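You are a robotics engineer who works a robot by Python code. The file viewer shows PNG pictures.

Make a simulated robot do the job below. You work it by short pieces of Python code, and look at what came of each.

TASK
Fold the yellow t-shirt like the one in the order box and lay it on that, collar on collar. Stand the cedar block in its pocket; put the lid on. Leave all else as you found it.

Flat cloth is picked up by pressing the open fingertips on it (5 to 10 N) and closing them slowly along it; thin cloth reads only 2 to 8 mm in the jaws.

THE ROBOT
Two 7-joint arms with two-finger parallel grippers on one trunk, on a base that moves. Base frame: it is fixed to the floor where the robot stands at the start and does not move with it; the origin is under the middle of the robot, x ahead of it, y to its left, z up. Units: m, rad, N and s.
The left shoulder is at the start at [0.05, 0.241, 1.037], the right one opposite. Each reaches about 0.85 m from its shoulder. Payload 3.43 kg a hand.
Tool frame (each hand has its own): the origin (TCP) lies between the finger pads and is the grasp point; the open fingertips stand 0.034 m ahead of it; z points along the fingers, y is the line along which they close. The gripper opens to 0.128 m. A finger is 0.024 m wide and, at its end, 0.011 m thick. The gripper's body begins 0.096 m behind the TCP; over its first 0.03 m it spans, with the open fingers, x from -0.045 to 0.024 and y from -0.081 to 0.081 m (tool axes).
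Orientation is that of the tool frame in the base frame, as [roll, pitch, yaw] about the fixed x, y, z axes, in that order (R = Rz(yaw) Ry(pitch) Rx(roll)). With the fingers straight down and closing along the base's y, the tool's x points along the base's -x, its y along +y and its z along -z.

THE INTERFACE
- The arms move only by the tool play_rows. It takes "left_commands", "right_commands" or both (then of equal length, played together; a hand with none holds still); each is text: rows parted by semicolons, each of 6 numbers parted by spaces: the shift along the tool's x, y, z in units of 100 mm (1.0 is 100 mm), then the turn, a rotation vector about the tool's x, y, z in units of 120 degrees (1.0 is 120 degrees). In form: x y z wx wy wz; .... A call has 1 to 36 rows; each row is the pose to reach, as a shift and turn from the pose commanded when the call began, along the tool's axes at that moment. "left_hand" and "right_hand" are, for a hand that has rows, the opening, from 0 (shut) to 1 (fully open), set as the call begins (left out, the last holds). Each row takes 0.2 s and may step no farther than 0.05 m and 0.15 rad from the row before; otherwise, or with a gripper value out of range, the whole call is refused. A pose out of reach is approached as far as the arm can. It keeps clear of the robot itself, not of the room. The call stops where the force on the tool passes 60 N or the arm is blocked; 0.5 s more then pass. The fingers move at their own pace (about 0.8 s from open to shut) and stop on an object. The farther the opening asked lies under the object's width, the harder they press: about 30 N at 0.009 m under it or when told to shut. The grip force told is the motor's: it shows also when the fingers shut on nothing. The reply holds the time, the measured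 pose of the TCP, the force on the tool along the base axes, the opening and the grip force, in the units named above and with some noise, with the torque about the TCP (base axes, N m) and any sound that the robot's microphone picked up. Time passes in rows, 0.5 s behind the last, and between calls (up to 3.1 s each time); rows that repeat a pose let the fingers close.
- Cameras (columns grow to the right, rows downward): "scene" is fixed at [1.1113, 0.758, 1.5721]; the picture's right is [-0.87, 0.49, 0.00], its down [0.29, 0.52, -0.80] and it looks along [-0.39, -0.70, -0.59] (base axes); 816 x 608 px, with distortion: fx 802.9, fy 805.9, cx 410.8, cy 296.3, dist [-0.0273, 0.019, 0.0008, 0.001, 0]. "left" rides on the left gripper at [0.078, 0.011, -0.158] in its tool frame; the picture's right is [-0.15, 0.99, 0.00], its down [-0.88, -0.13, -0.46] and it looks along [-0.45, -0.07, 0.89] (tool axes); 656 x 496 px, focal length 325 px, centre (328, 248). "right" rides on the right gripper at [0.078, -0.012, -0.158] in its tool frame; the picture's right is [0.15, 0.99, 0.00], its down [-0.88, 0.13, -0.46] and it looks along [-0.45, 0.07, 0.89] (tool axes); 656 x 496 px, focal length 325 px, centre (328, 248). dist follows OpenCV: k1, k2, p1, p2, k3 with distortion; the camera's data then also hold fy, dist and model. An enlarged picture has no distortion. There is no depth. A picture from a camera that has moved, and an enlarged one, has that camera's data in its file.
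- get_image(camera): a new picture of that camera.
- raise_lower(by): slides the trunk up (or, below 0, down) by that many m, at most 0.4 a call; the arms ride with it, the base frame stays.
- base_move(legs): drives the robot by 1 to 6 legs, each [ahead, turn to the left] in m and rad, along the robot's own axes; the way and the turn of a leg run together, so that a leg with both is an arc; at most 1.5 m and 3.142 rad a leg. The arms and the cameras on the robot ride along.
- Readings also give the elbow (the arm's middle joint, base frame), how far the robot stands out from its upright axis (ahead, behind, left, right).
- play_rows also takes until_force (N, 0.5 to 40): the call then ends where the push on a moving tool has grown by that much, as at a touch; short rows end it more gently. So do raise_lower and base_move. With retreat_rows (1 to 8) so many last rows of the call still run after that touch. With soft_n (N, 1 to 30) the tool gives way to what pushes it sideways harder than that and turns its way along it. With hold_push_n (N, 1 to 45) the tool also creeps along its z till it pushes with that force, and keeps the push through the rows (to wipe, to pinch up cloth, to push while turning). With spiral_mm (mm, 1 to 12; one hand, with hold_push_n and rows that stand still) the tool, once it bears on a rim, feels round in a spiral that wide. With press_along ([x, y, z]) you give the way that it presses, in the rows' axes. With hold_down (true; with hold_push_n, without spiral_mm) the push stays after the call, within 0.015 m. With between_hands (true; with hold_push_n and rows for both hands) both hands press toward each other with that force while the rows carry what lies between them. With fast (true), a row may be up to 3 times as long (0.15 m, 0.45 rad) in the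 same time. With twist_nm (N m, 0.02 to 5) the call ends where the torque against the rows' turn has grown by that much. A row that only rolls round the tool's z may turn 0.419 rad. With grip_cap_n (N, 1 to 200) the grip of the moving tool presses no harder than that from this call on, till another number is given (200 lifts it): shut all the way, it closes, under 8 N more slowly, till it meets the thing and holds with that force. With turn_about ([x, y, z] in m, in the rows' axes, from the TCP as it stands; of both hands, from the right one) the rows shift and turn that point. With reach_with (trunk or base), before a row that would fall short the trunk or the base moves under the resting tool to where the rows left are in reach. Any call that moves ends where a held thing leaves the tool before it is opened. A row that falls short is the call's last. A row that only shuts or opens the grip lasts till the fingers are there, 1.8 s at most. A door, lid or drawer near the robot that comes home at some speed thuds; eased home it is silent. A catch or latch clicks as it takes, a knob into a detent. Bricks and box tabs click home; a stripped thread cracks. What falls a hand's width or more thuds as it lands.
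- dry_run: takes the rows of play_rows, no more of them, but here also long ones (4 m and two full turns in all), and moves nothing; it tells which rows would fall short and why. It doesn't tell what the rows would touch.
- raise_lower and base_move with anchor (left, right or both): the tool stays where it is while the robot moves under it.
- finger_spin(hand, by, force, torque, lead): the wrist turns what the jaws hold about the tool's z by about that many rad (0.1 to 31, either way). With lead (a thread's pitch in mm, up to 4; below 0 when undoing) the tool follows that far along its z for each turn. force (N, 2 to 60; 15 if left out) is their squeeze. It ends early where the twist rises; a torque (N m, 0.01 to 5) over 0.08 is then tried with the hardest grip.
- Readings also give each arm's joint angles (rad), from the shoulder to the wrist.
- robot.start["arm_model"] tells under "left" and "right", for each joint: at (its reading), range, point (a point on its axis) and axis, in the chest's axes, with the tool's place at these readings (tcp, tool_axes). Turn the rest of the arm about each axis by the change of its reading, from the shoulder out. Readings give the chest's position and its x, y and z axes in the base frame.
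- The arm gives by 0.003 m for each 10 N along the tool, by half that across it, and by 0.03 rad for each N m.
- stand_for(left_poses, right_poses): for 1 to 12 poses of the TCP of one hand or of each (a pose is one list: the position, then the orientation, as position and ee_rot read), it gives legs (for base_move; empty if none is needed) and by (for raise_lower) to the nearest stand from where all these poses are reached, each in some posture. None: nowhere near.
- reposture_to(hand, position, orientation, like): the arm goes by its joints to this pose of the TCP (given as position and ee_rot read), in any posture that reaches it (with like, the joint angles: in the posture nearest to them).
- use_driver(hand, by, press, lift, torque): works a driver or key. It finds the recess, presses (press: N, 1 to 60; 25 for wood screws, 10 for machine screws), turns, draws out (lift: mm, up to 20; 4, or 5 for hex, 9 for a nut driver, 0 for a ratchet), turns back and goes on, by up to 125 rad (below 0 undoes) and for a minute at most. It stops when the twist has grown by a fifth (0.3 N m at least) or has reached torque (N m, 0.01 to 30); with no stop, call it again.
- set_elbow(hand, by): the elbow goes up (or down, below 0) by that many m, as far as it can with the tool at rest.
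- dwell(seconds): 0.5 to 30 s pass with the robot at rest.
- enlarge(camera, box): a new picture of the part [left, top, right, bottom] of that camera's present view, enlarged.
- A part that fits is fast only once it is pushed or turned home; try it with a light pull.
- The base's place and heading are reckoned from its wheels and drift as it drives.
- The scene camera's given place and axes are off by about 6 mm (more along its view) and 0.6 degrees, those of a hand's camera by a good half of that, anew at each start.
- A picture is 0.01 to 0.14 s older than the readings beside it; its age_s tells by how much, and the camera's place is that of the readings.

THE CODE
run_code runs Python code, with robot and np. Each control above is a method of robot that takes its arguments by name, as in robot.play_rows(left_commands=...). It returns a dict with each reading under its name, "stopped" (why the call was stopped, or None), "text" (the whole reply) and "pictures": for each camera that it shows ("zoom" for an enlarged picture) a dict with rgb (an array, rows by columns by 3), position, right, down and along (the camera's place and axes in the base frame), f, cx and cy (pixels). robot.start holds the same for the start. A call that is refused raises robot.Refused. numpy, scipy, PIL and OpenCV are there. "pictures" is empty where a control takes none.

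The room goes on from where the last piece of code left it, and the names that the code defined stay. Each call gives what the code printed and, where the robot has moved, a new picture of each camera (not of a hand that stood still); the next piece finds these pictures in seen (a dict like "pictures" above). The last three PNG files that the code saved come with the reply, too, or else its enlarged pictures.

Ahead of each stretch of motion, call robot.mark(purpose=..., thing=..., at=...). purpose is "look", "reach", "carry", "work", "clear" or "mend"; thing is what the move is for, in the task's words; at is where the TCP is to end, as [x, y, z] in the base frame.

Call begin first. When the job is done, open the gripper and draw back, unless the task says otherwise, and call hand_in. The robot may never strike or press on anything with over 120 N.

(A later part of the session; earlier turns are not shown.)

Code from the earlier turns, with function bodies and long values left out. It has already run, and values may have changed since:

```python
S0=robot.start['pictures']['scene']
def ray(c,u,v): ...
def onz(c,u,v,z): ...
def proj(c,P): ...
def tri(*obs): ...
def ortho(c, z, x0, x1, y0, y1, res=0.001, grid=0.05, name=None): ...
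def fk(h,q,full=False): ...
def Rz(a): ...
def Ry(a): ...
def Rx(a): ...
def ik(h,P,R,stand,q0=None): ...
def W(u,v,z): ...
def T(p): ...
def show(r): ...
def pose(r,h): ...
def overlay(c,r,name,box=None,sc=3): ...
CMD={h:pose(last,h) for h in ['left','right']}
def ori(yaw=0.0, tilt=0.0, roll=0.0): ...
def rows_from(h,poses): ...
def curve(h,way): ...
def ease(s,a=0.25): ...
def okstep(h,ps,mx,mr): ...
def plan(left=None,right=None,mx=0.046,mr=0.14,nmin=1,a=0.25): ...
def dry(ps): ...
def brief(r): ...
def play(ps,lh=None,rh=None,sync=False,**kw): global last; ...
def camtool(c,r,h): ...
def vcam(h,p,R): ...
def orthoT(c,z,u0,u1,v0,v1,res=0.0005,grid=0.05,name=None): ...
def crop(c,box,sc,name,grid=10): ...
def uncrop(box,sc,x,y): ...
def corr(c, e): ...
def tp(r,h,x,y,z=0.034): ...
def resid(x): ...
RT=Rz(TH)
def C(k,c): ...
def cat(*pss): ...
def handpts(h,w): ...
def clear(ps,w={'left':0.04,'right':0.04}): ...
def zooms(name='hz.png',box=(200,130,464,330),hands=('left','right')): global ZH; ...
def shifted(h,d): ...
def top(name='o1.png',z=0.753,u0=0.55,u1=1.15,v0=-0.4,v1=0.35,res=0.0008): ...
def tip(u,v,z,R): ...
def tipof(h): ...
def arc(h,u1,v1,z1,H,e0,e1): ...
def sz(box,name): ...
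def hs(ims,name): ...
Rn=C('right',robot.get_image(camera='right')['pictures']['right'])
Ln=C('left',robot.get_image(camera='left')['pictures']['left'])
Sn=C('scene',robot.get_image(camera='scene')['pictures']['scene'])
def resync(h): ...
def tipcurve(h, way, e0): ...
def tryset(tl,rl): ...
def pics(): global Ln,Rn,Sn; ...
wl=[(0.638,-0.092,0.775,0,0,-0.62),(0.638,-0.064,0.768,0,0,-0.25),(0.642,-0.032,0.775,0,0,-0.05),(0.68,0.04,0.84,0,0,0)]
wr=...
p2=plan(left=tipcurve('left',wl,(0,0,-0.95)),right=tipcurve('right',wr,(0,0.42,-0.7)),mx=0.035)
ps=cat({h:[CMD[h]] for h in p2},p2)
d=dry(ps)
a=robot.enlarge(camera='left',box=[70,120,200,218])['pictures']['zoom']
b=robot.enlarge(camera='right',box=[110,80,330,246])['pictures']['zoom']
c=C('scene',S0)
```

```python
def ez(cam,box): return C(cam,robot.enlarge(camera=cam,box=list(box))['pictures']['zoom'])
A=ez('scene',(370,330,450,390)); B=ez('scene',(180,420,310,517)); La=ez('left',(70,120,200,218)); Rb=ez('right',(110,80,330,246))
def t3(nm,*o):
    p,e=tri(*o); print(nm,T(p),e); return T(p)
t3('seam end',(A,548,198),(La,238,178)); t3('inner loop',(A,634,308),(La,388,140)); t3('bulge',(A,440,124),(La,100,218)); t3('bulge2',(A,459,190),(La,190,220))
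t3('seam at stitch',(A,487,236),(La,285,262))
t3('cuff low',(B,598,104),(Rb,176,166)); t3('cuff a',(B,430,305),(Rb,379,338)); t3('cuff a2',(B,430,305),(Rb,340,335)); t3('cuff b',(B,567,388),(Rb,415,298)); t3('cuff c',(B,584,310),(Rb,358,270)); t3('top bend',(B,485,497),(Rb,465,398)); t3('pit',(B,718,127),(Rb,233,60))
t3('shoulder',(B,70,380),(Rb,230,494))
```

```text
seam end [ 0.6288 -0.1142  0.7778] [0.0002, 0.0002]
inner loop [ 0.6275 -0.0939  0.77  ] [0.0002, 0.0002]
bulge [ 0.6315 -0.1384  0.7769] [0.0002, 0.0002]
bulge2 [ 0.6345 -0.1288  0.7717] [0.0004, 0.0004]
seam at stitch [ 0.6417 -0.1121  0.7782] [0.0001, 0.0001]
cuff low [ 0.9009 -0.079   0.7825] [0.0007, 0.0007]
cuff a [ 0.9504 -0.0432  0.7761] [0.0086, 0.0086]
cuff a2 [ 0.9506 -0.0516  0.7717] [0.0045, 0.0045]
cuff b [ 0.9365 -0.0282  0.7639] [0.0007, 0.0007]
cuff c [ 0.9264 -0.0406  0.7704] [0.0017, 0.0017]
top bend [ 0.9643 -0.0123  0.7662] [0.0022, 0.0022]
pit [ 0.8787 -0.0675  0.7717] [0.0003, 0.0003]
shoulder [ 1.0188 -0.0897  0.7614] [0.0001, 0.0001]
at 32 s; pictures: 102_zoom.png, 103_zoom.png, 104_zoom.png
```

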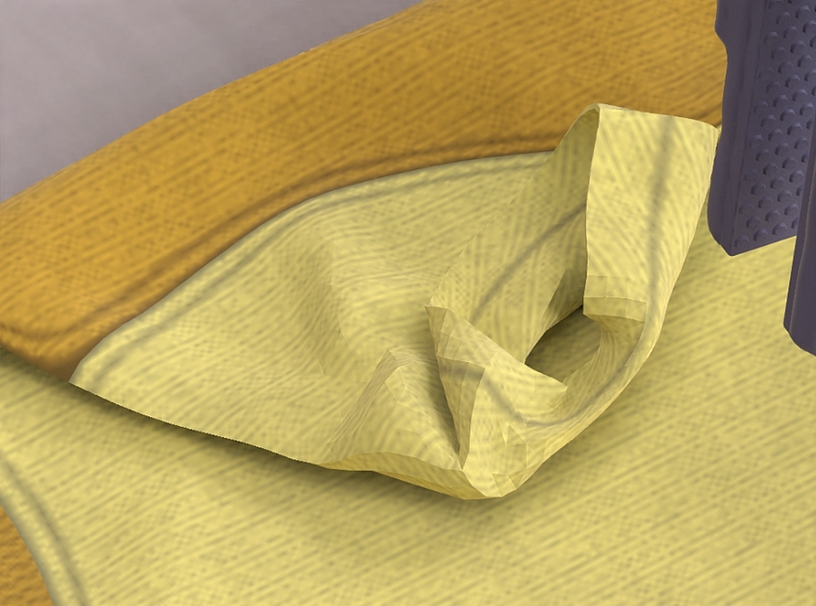

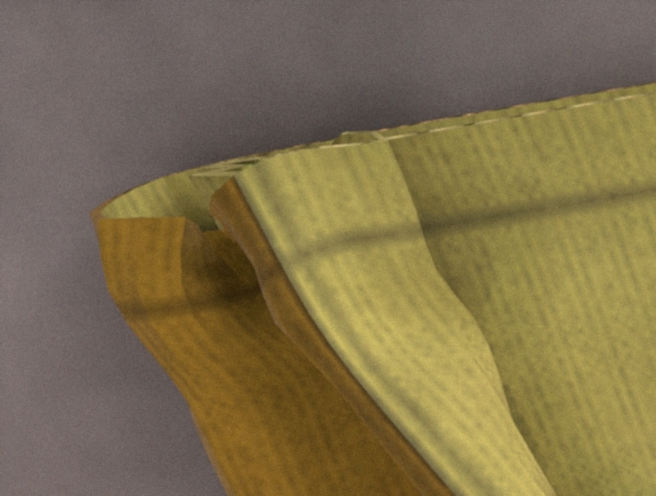

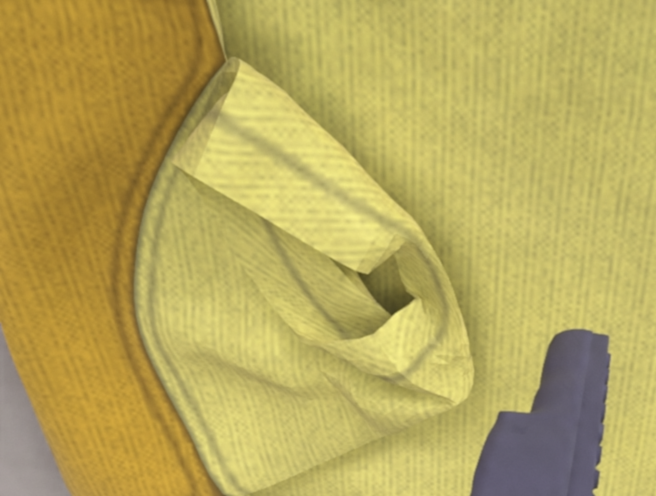

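```python
hp=np.pi/2
pl=[tip(0.652,-0.085,0.825,ori(0,0,0.12)),tip(0.644,-0.117,0.792,ori(0,0,0.2)),tip(0.644,-0.113,0.766,ori(0,0,0.2))]
Rw=ori(-hp,0,0)
pr=[tip(0.92,-0.08,0.84,ori(-hp*0.7,0,0)),tip(0.925,-0.118,0.80,Rw),tip(0.925,-0.112,0.768,Rw)]
ps=plan(left=pl,right=pr,mx=0.04); print(len(ps['left']))
sv=dict(CMD); CMD.update({h:p[-1] for h,p in ps.items()})
wl=[(0.643,-0.106,0.773,0,0,-0.1),(0.642,-0.097,0.774,0,0,-0.45),(0.641,-0.089,0.772,0,0,-0.8)]
wr=[(0.924,-0.07,0.764,-hp,0,0),(0.921,-0.02,0.762,-hp,0,0),(0.918,0.028,0.763,-hp,0,0)]
p2=plan(left=tipcurve('left',wl,(0,0,0.2)),right=tipcurve('right',wr,(-hp,0,0)),mx=0.02)
CMD.update(sv); d=dry(cat(ps,p2)); print(len(p2['left']))
```

```text
17
every row is in reach
11
at 32 s; pictures: scene
```

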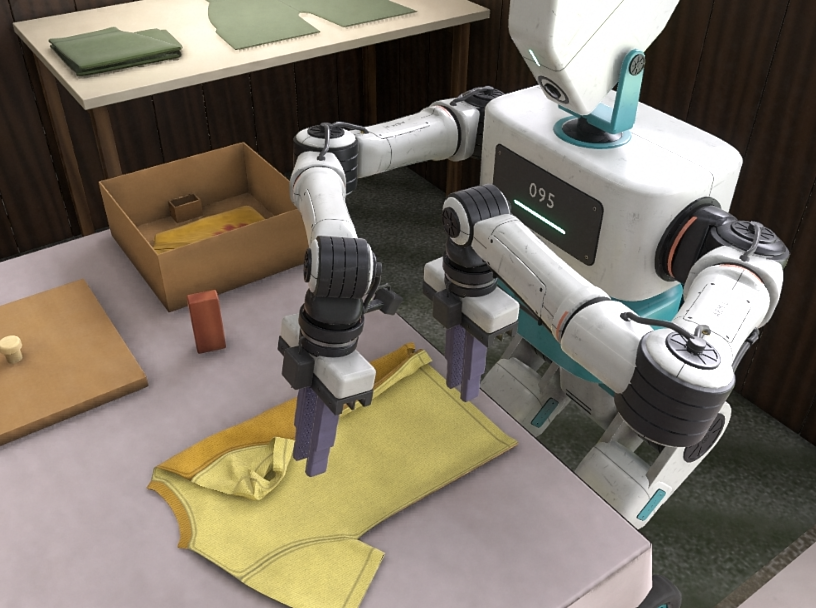

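```python
robot.mark(purpose='mend',thing='yellow t-shirt',at=ps['left'][-1][0].tolist())
r=play(ps,lh=0.016/0.128,rh=0.040/0.128)
zooms('hz2.png',(230,130,420,274))
```

```text
t 35.8 stopped None
   left uvz [ 0.6433 -0.1201  0.7991] F [0.6, 1.0, -0.1] w 0.0163 g 0.1 err mm [-0.7 -0.3 -0.2]
   right uvz [ 0.9245 -0.1123  0.8016] F [-0.4, -1.7, 2.7] w 0.0403 g 0.2 err mm [-0.5 -0.3 -0.4]
at 36 s; pictures: scene, right, left, hz2.png
```

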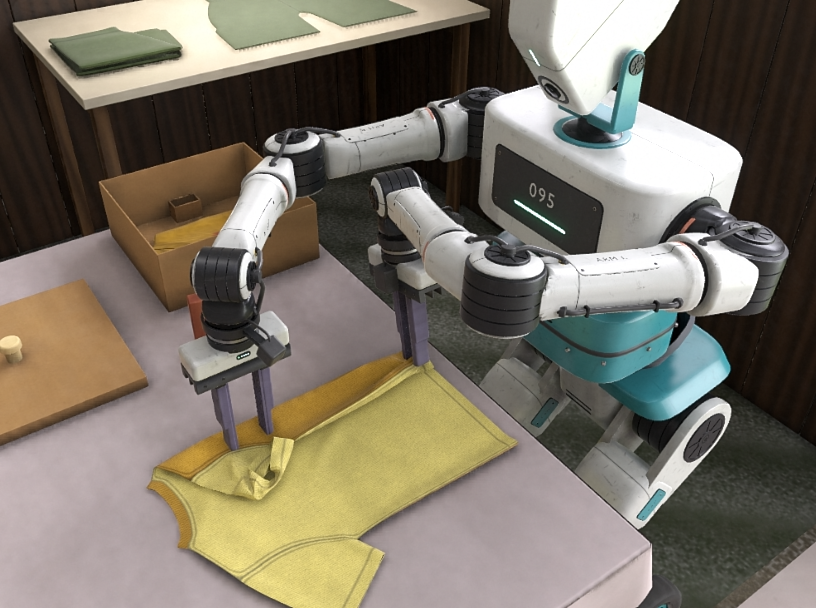

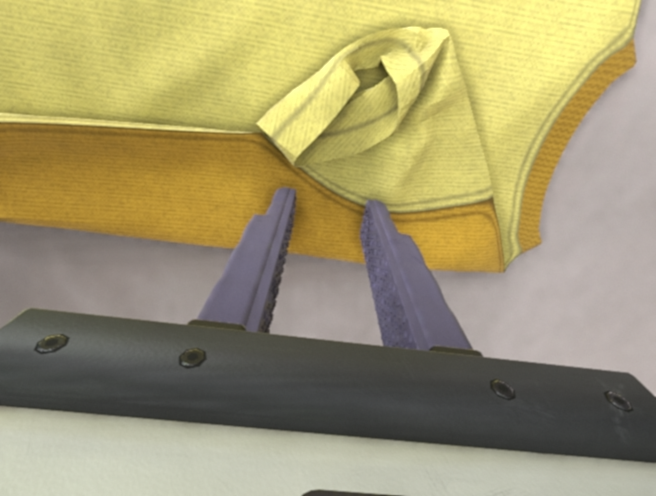

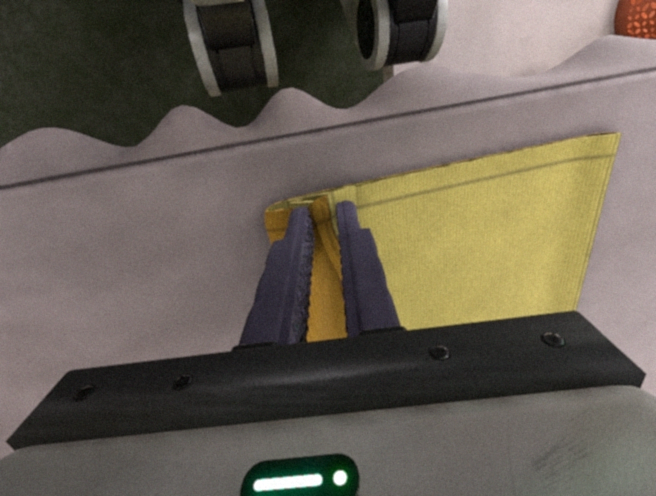

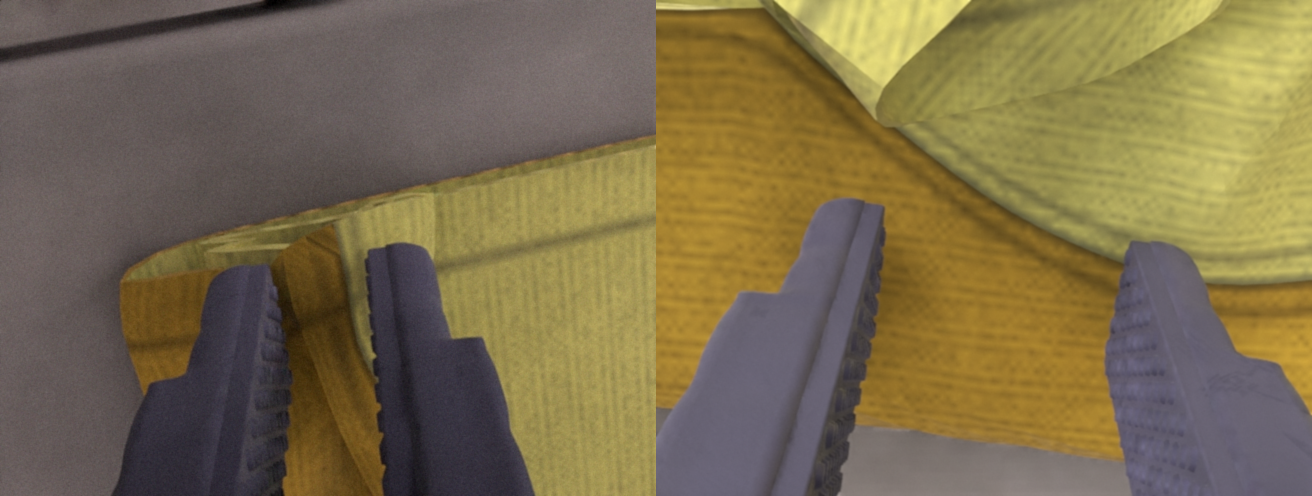

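```python
ps=cat({h:[CMD[h]] for h in p2},p2)
r=play(ps,lh=0)
pics()
hs([orthoT(c,0.760,0.58,1.1,-0.2,0.2,res=0.0008) for c in (Sn,Rn,Ln)],'c.png')
zooms('hz2.png',(230,130,420,274))
```

```text
t 40.0 stopped None
   left uvz [ 0.6401 -0.0651  0.7958] F [1.5, 2.0, 3.4] w 0.0023 g 30.2 err mm [-0.9 -0.5  0.1]
   right uvz [0.9184 0.0283 0.7968] F [-1.3, -0.3, 2.3] w 0.0403 g 0.0 err mm [ 0.4  0.3 -0.2]
at 40 s; pictures: scene, right, left, c.png, hz2.png
```

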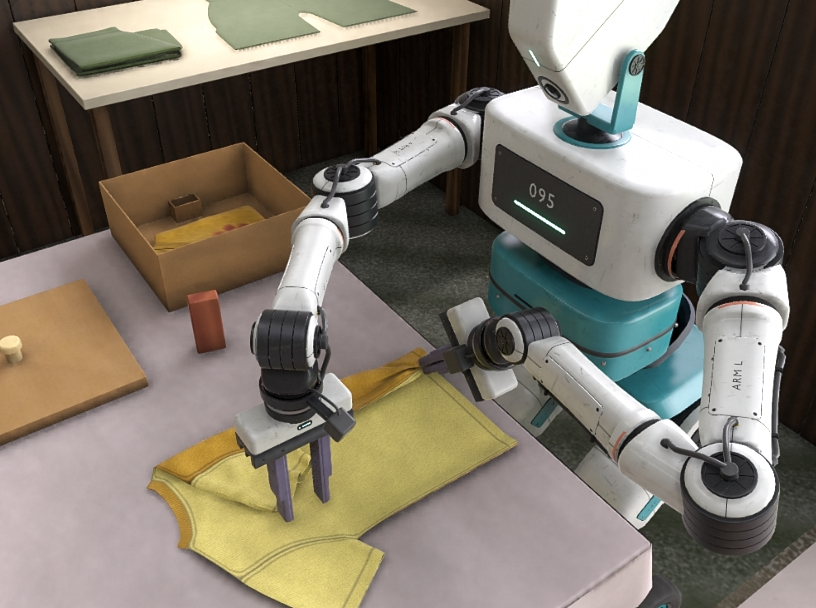

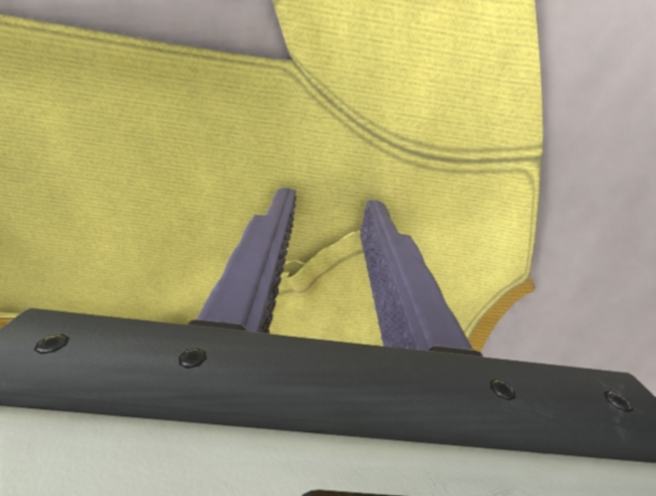

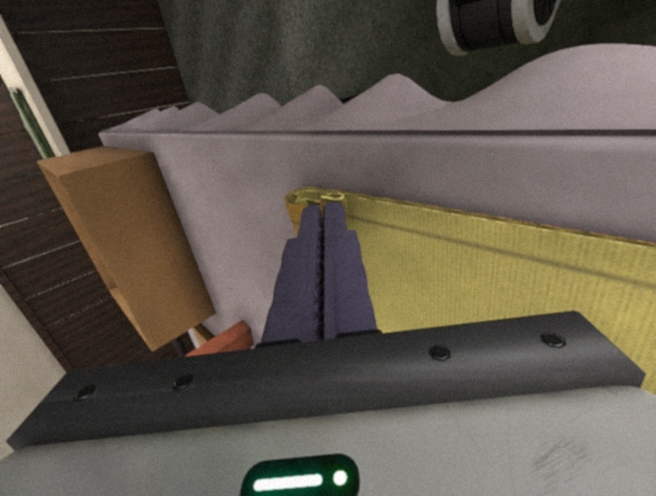

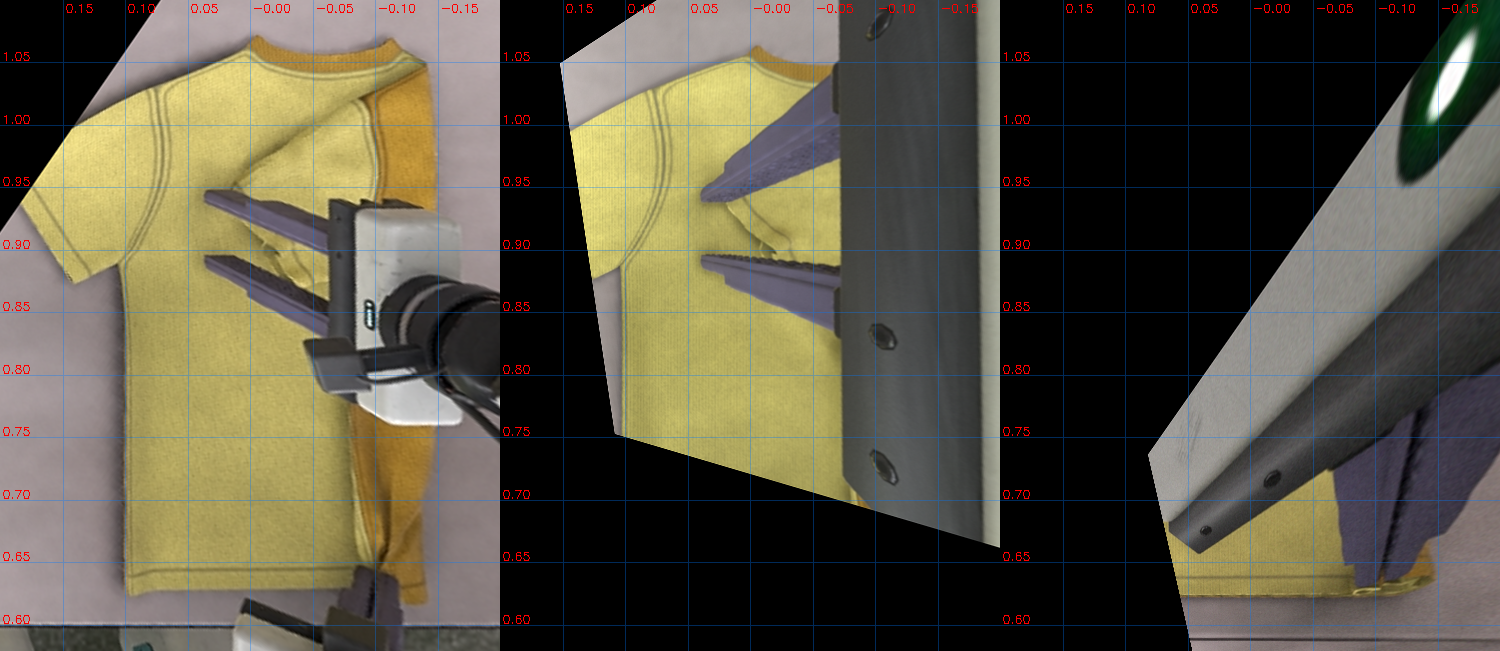

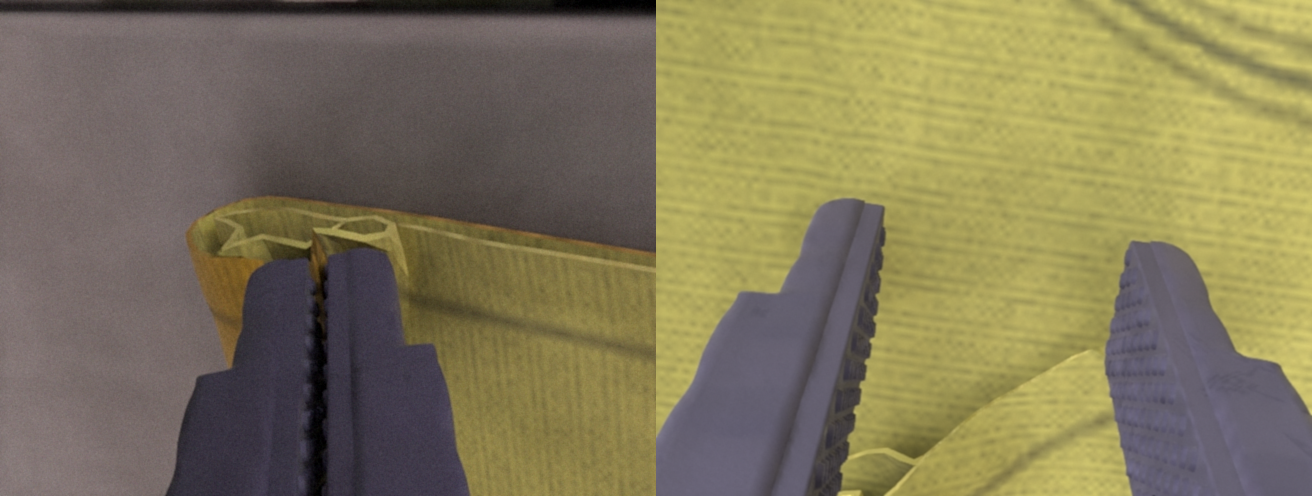

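```python
wl=[(0.641,-0.076,0.770,0,0,-0.5),(0.641,-0.058,0.765,0,0,-0.2),(0.641,-0.035,0.763,0,0,-0.05)]
wr=[(0.915,0.030,0.775,-hp,0,0),(0.905,0.015,0.81,-hp*0.9,0,0),(0.885,-0.03,0.84,-hp*0.7,0,0)]
p1=plan(left=tipcurve('left',wl,(0,0,-0.8)),right=tipcurve('right',wr,(-hp,0,0)),mx=0.03,a=0.15)
p1=cat({h:[CMD[h]] for h in p1},p1)
sv=dict(CMD); CMD.update({h:p[-1] for h,p in p1.items()})
wl=[(0.66,0.06,0.82,0,0,0),(0.75,0.17,0.85,0,0,0),(0.88,0.19,0.835,0,0,0),(0.957,0.179,0.775,0,0,-0.05)]
wr=[(0.83,-0.09,0.85,-hp*0.45,0,0),(0.73,-0.08,0.85,-hp*0.2,0,0),(0.66,0.01,0.83,0,0,0),(0.640,0.093,0.775,0,0,-0.1)]
p2=plan(left=tipcurve('left',wl,(0,0,-0.05)),right=tipcurve('right',wr,(-hp*0.7,0,0)),mx=0.046)
CMD.update(sv); ps=cat(p1,p2); print(len(ps['left']))
print([round(float(((p+handpts('left',0.02)@R.T)[:,2]).min()),3) for p,R in ps['left']])
print([round(float(np.linalg.norm(a[0]-b[0])),3) for a,b in zip(ps['left'],ps['right'])])
d=dry(ps)
```

```text
28
[0.757, 0.757, 0.759, 0.76, 0.76, 0.761, 0.761, 0.761, 0.762, 0.762, 0.764, 0.77, 0.781, 0.794, 0.811, 0.825, 0.837, 0.845, 0.85, 0.851, 0.847, 0.839, 0.826, 0.81, 0.795, 0.783, 0.776, 0.774]
[0.292, 0.292, 0.291, 0.289, 0.286, 0.281, 0.274, 0.266, 0.258, 0.256, 0.254, 0.249, 0.242, 0.235, 0.23, 0.228, 0.232, 0.241, 0.251, 0.258, 0.266, 0.279, 0.293, 0.306, 0.316, 0.322, 0.327, 0.328]
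every row is in reach
at 40 s; pictures: scene
```

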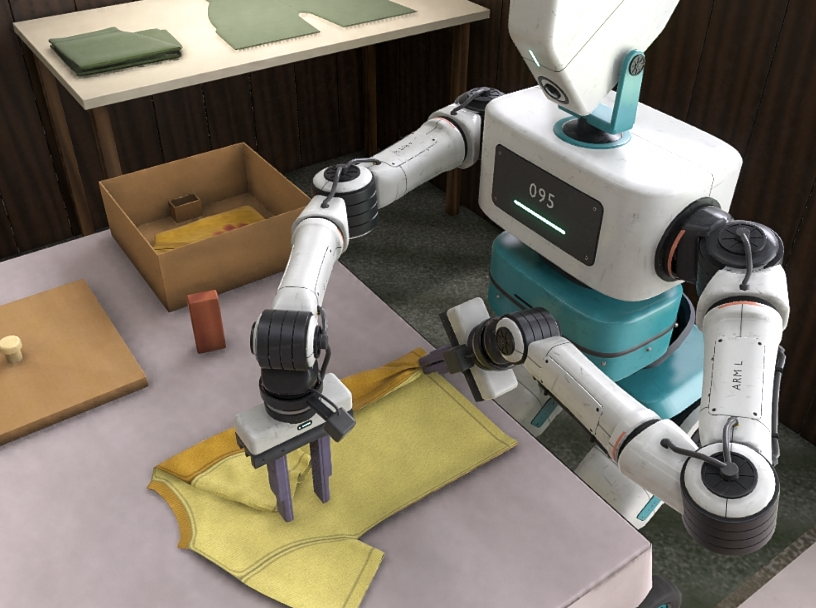

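```python
robot.mark(purpose='reach',thing='yellow t-shirt',at=ps['left'][-1][0].tolist())
r=play(ps,lh=0.025/0.128,rh=0.025/0.128)
pics()
hs([orthoT(c,0.756,0.58,1.1,-0.2,0.25,res=0.0009) for c in (Sn,Rn,Ln)],'c.png')
zooms('hz2.png',(230,130,420,274))
```

```text
t 46.6 stopped None
   left uvz [0.9566 0.1805 0.8086] F [-1.0, 2.1, 0.7] w 0.0253 g 0.1 err mm [-0.4 -0.2 -0.4]
   right uvz [0.6399 0.0967 0.8089] F [0.6, -2.0, -0.7] w 0.0253 g 0.1 err mm [-0.1  0.3  0.1]
at 47 s; pictures: scene, right, left, c.png, hz2.png
```

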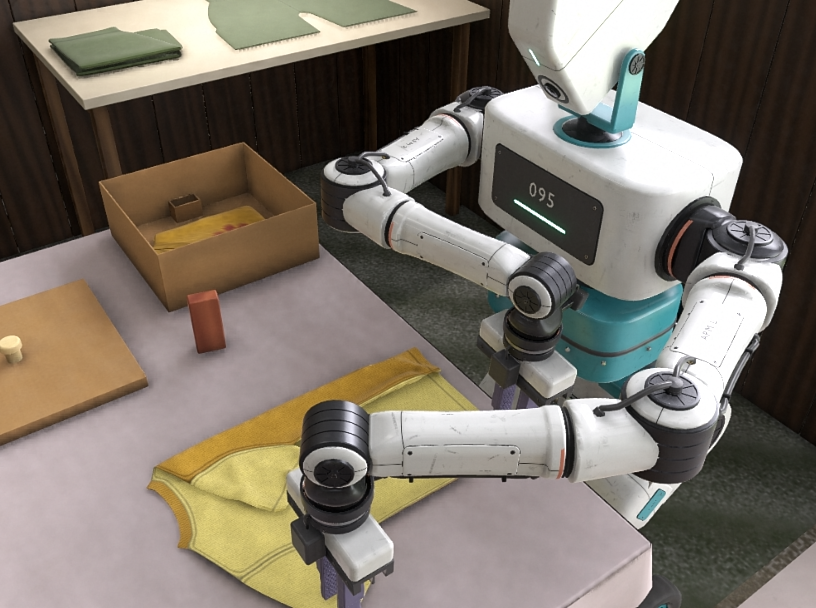

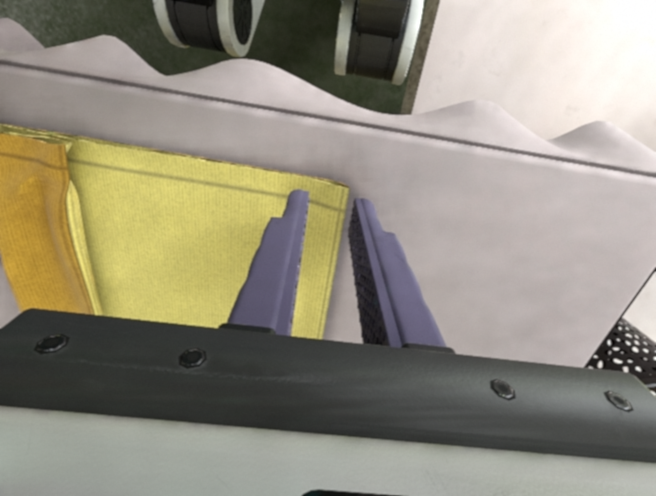

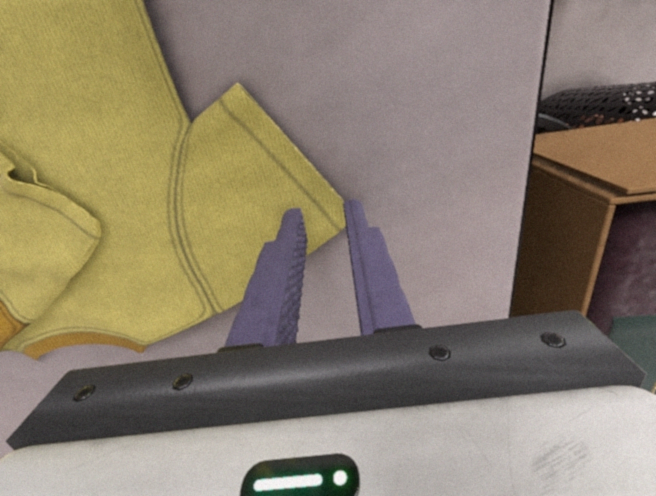

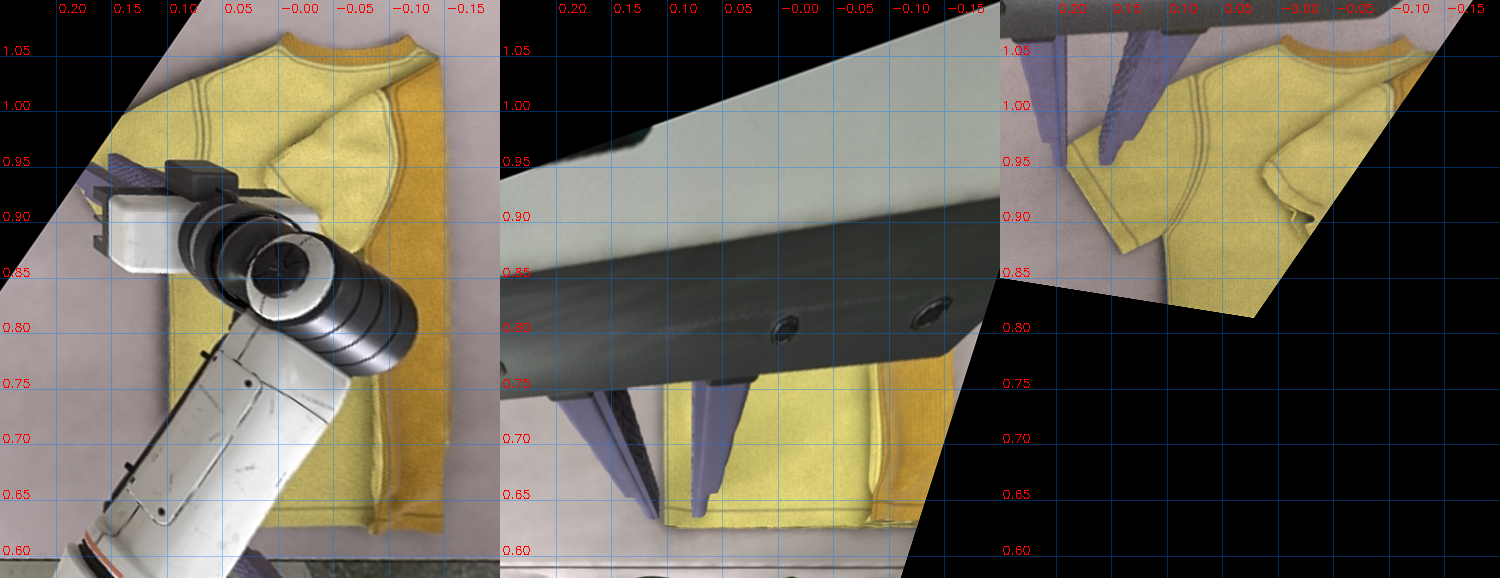

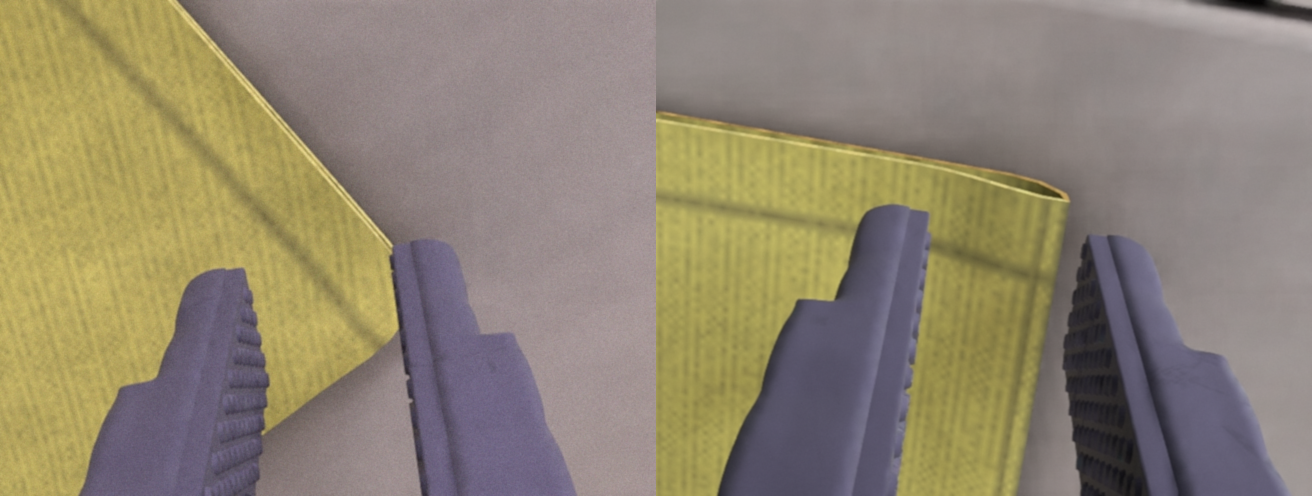

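```python
ps={'left':[shifted('left',(0,-0.001*f,-0.019*f)) for f in (0.45,0.85,1,1,1)],'right':[shifted('right',(0,0.001*f,-0.020*f)) for f in (0.45,0.85,1,1,1)]}
r=play(ps,hold_push_n=7)
zooms('hz1.png',(265,160,395,258))
robot.mark(purpose='work',thing='yellow t-shirt',at=(CMD['left'][0]+RT@[0,-0.011,0]).tolist())
fr=[0.15,0.4,0.65,0.85,1,1,1,1]
ps={h:[shifted(h,(0,-0.011*f,0)) for f in fr] for h in ('left','right')}
r=play(ps,lh=0,rh=0,hold_push_n=8,grip_cap_n=7.5)
zooms('hz2.png',(265,160,395,258))
```

```text
t 47.9 stopped None
   left uvz [0.9563 0.1787 0.789 ] F [-0.3, 2.1, 5.0] w 0.0253 g 0.1 err mm [-0.7 -1.  -1. ]
   right uvz [0.6398 0.0966 0.7881] F [0.0, -1.6, 8.1] w 0.0249 g 0.0 err mm [-0.2 -0.8 -0.7]
t 50.0 stopped None
   left uvz [0.9568 0.1682 0.7883] F [-1.0, 2.9, 7.6] w 0.0013 g 29.7 err mm [-0.2 -0.5 -1.7]
   right uvz [0.6397 0.0857 0.7878] F [1.9, -3.4, 10.3] w 0.0042 g 7.2 err mm [-0.3 -0.7 -1. ]
at 50 s; pictures: scene, right, left, hz1.png, hz2.png
```

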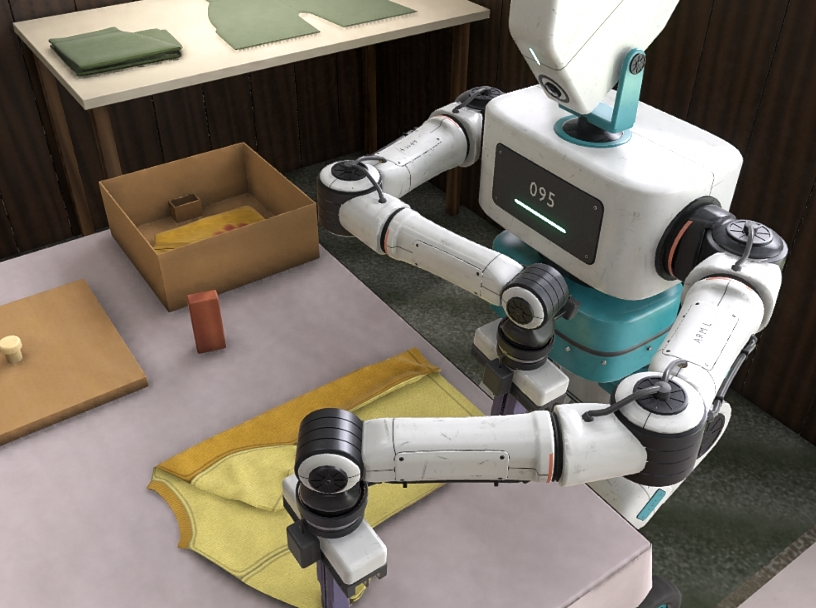

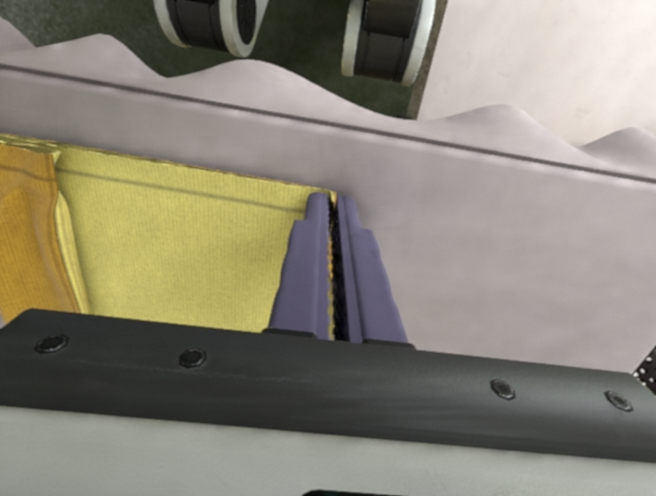

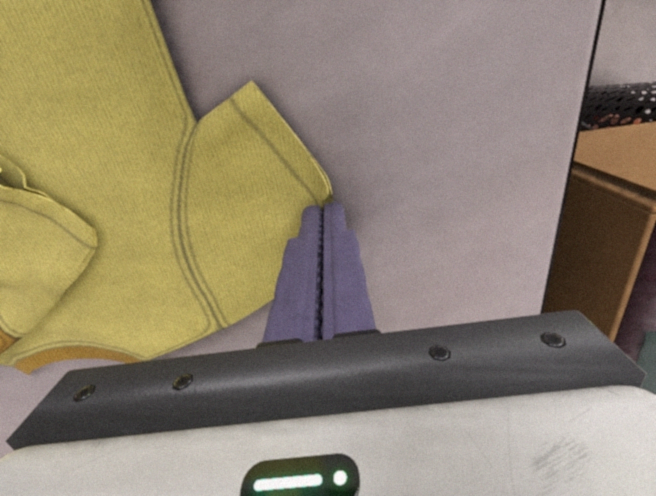

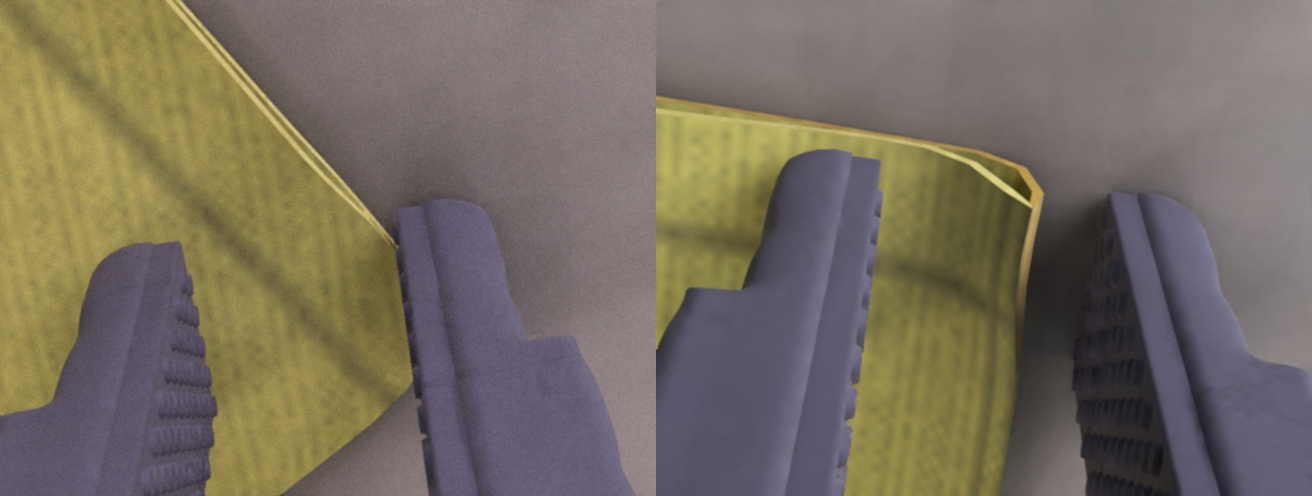

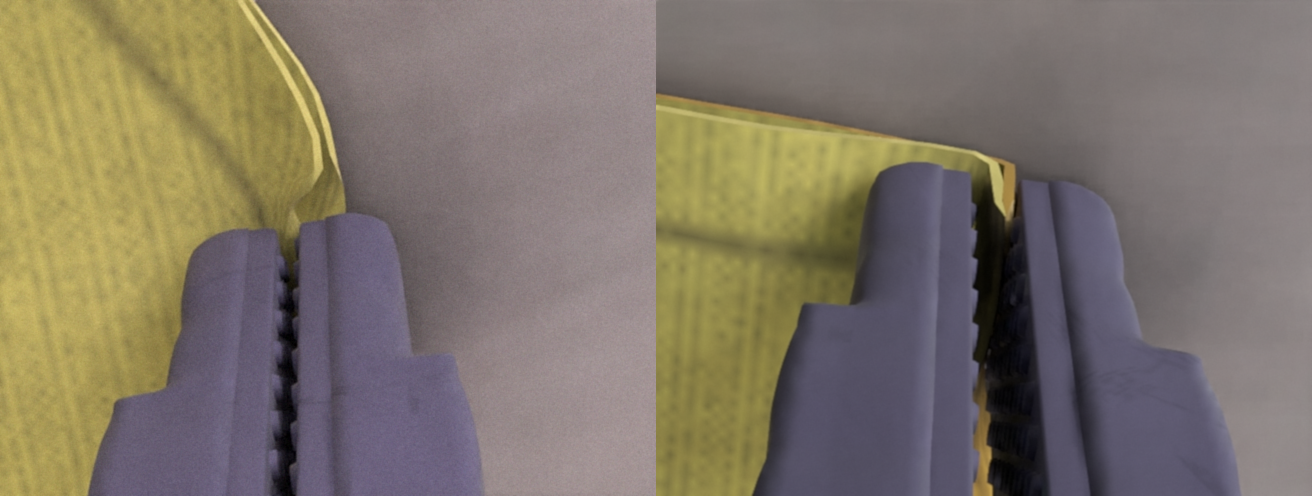

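```python
for h in CMD: CMD[h]=(CMD[h][0]+np.array([0,0,-0.0035]),CMD[h][1])
print(tipof('left'),tipof('right'))
for tl,rl in [(0.5,0.5),(0.45,0.4),(0.4,0.3)]:
    ps=plan(left=arc('left',0.957,-0.086,0.785,0.112,(0,0,-0.05),(0,tl,rl)),right=arc('right',0.640,-0.019,0.772,0.044,(0,0,-0.1),(0,0,0.9)),mx=0.03)
    print(tl,rl,len(ps['left'])); d=dry(ps)
    if 'every row' in d['text']: break
print([round(float(((p+handpts('right',0.004)@R.T)[:,2]).min()),3) for p,R in ps['right']])
for a,b in zip(ps['left'],ps['right']): print(T(a[0]+0.034*a[1][:,2]),T(b[0]+0.034*b[1][:,2]))
```

```text
[0.957  0.167  0.7525] [0.64   0.083  0.7515]
0.5 0.5 19
left hand would fall short: row 14, 15, 16, 17, 18, 19 (row 14: the arm would meet the robot's body; short by 0.011 m and 0.017 rad; no clear posture reaches the last pose from here; it does with the tool turned by [-0.471, 0.07, -0.227] rad about the base axes; with reach_with the robot looks for a place from which the rows are in reach)
0.45 0.4 19
left hand would fall short: row 15, 16, 17, 18, 19 (row 15: the arm would meet the robot's body; short by 0.016 m and 0.035 rad; no clear posture reaches the last pose from here; it does with the tool turned by [-0.471, 0.035, -0.209] rad about the base axes; with reach_with the robot looks for a place from which the rows are in reach)
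0.4 0.3 19
left hand would fall short: row 16, 17, 18, 19 (row 16: the arm would meet the robot's body; short by 0.005 m and 0.0 rad; no clear posture reaches the last pose from here; it does with the tool turned by [-0.244, 0.0, -0.105] rad about the base axes; with reach_with the robot looks for a place from which the rows are in reach)
[0.751, 0.755, 0.76, 0.768, 0.776, 0.784, 0.791, 0.796, 0.8, 0.801, 0.8, 0.798, 0.793, 0.786, 0.778, 0.771, 0.766, 0.763, 0.762]
[0.957  0.167  0.7551] [0.64   0.083  0.7525]
[0.957  0.1665 0.763 ] [0.64   0.0828 0.7556]
[0.957  0.1643 0.7761] [0.64   0.0819 0.7608]
[0.957  0.1584 0.7942] [0.64   0.0795 0.7682]
[0.957  0.1464 0.8164] [0.64   0.0747 0.7772]
[0.957  0.1287 0.8377] [0.64   0.0676 0.7861]
[0.957  0.1067 0.8557] [0.64   0.0587 0.7939]
[0.957  0.0816 0.8694] [0.64   0.0486 0.8   ]
[0.957  0.0544 0.8783] [0.64   0.0376 0.8044]
[0.957  0.0266 0.8819] [0.64   0.0264 0.8066]
[ 0.957  -0.0006  0.88  ] [0.64   0.0154 0.8067]
[ 0.957  -0.0257  0.8727] [0.64   0.0053 0.8046]
[ 0.957  -0.0477  0.8604] [ 0.64   -0.0036  0.8004]
[ 0.957  -0.0654  0.8436] [ 0.64   -0.0107  0.7944]
[ 0.957  -0.0774  0.8245] [ 0.64   -0.0155  0.7873]
[ 0.957  -0.0833  0.8079] [ 0.64   -0.0179  0.7809]
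[ 0.957  -0.0855  0.7953] [ 0.64   -0.0188  0.776 ]
[ 0.957  -0.086   0.7876] [ 0.64  -0.019  0.773]
[ 0.957 -0.086  0.785] [ 0.64  -0.019  0.772]
at 50 s; pictures: scene
```

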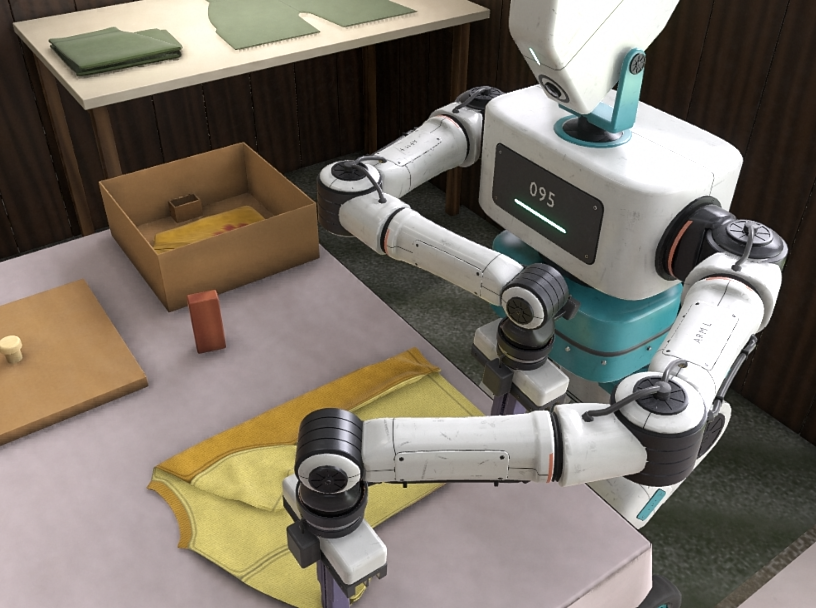

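```python
for tl,rl in [(0.45,0.22),(0.4,0.2),(0.35,0.15),(0.35,0.05)]:
    ps=plan(left=arc('left',0.957,-0.085,0.785,0.112,(0,0,-0.05),(0,tl,rl)),right=arc('right',0.640,-0.019,0.772,0.044,(0,0,-0.1),(0,0,0.9)),mx=0.03)
    print(tl,rl,len(ps['left'])); d=dry(ps)
    if 'every row' in d['text']: break
```

```text
0.45 0.22 19
every row is in reach
at 50 s; pictures: scene
```

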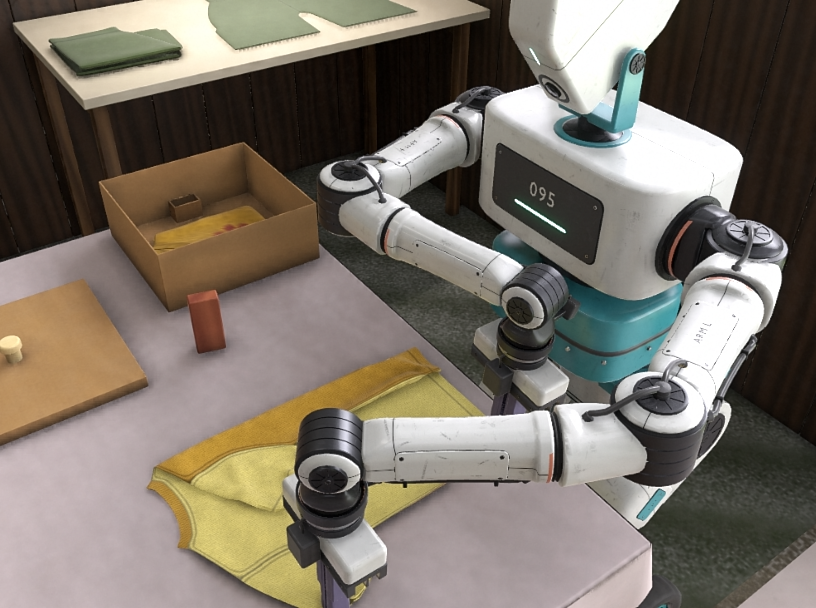

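```python
ps=plan(left=arc('left',0.957,-0.080,0.785,0.110,(0,0,-0.05),(0,0.45,0.22)),right=arc('right',0.640,-0.016,0.772,0.044,(0,0,-0.1),(0,0,0.9)),mx=0.03)
robot.mark(purpose='work',thing='yellow t-shirt',at=ps['left'][-1][0].tolist())
r=play(ps,grip_cap_n=25)
pics()
hs([orthoT(c,0.760,0.58,1.1,-0.2,0.2,res=0.0008) for c in (Sn,Rn,Ln)],'c.png')
zooms('hz2.png',(230,130,420,274))
```

```text
t 54.2 stopped None
   left uvz [ 0.9416 -0.0875  0.8127] F [1.4, 1.1, 0.2] w 0.0013 g 30.0 err mm [-0.6 -0.8 -2.2]
   right uvz [ 0.6403 -0.0427  0.7918] F [0.6, -2.1, -0.4] w 0.0023 g 30.7 err mm [ 0.3 -0.1 -1.3]
at 54 s; pictures: scene, right, left, c.png, hz2.png
```

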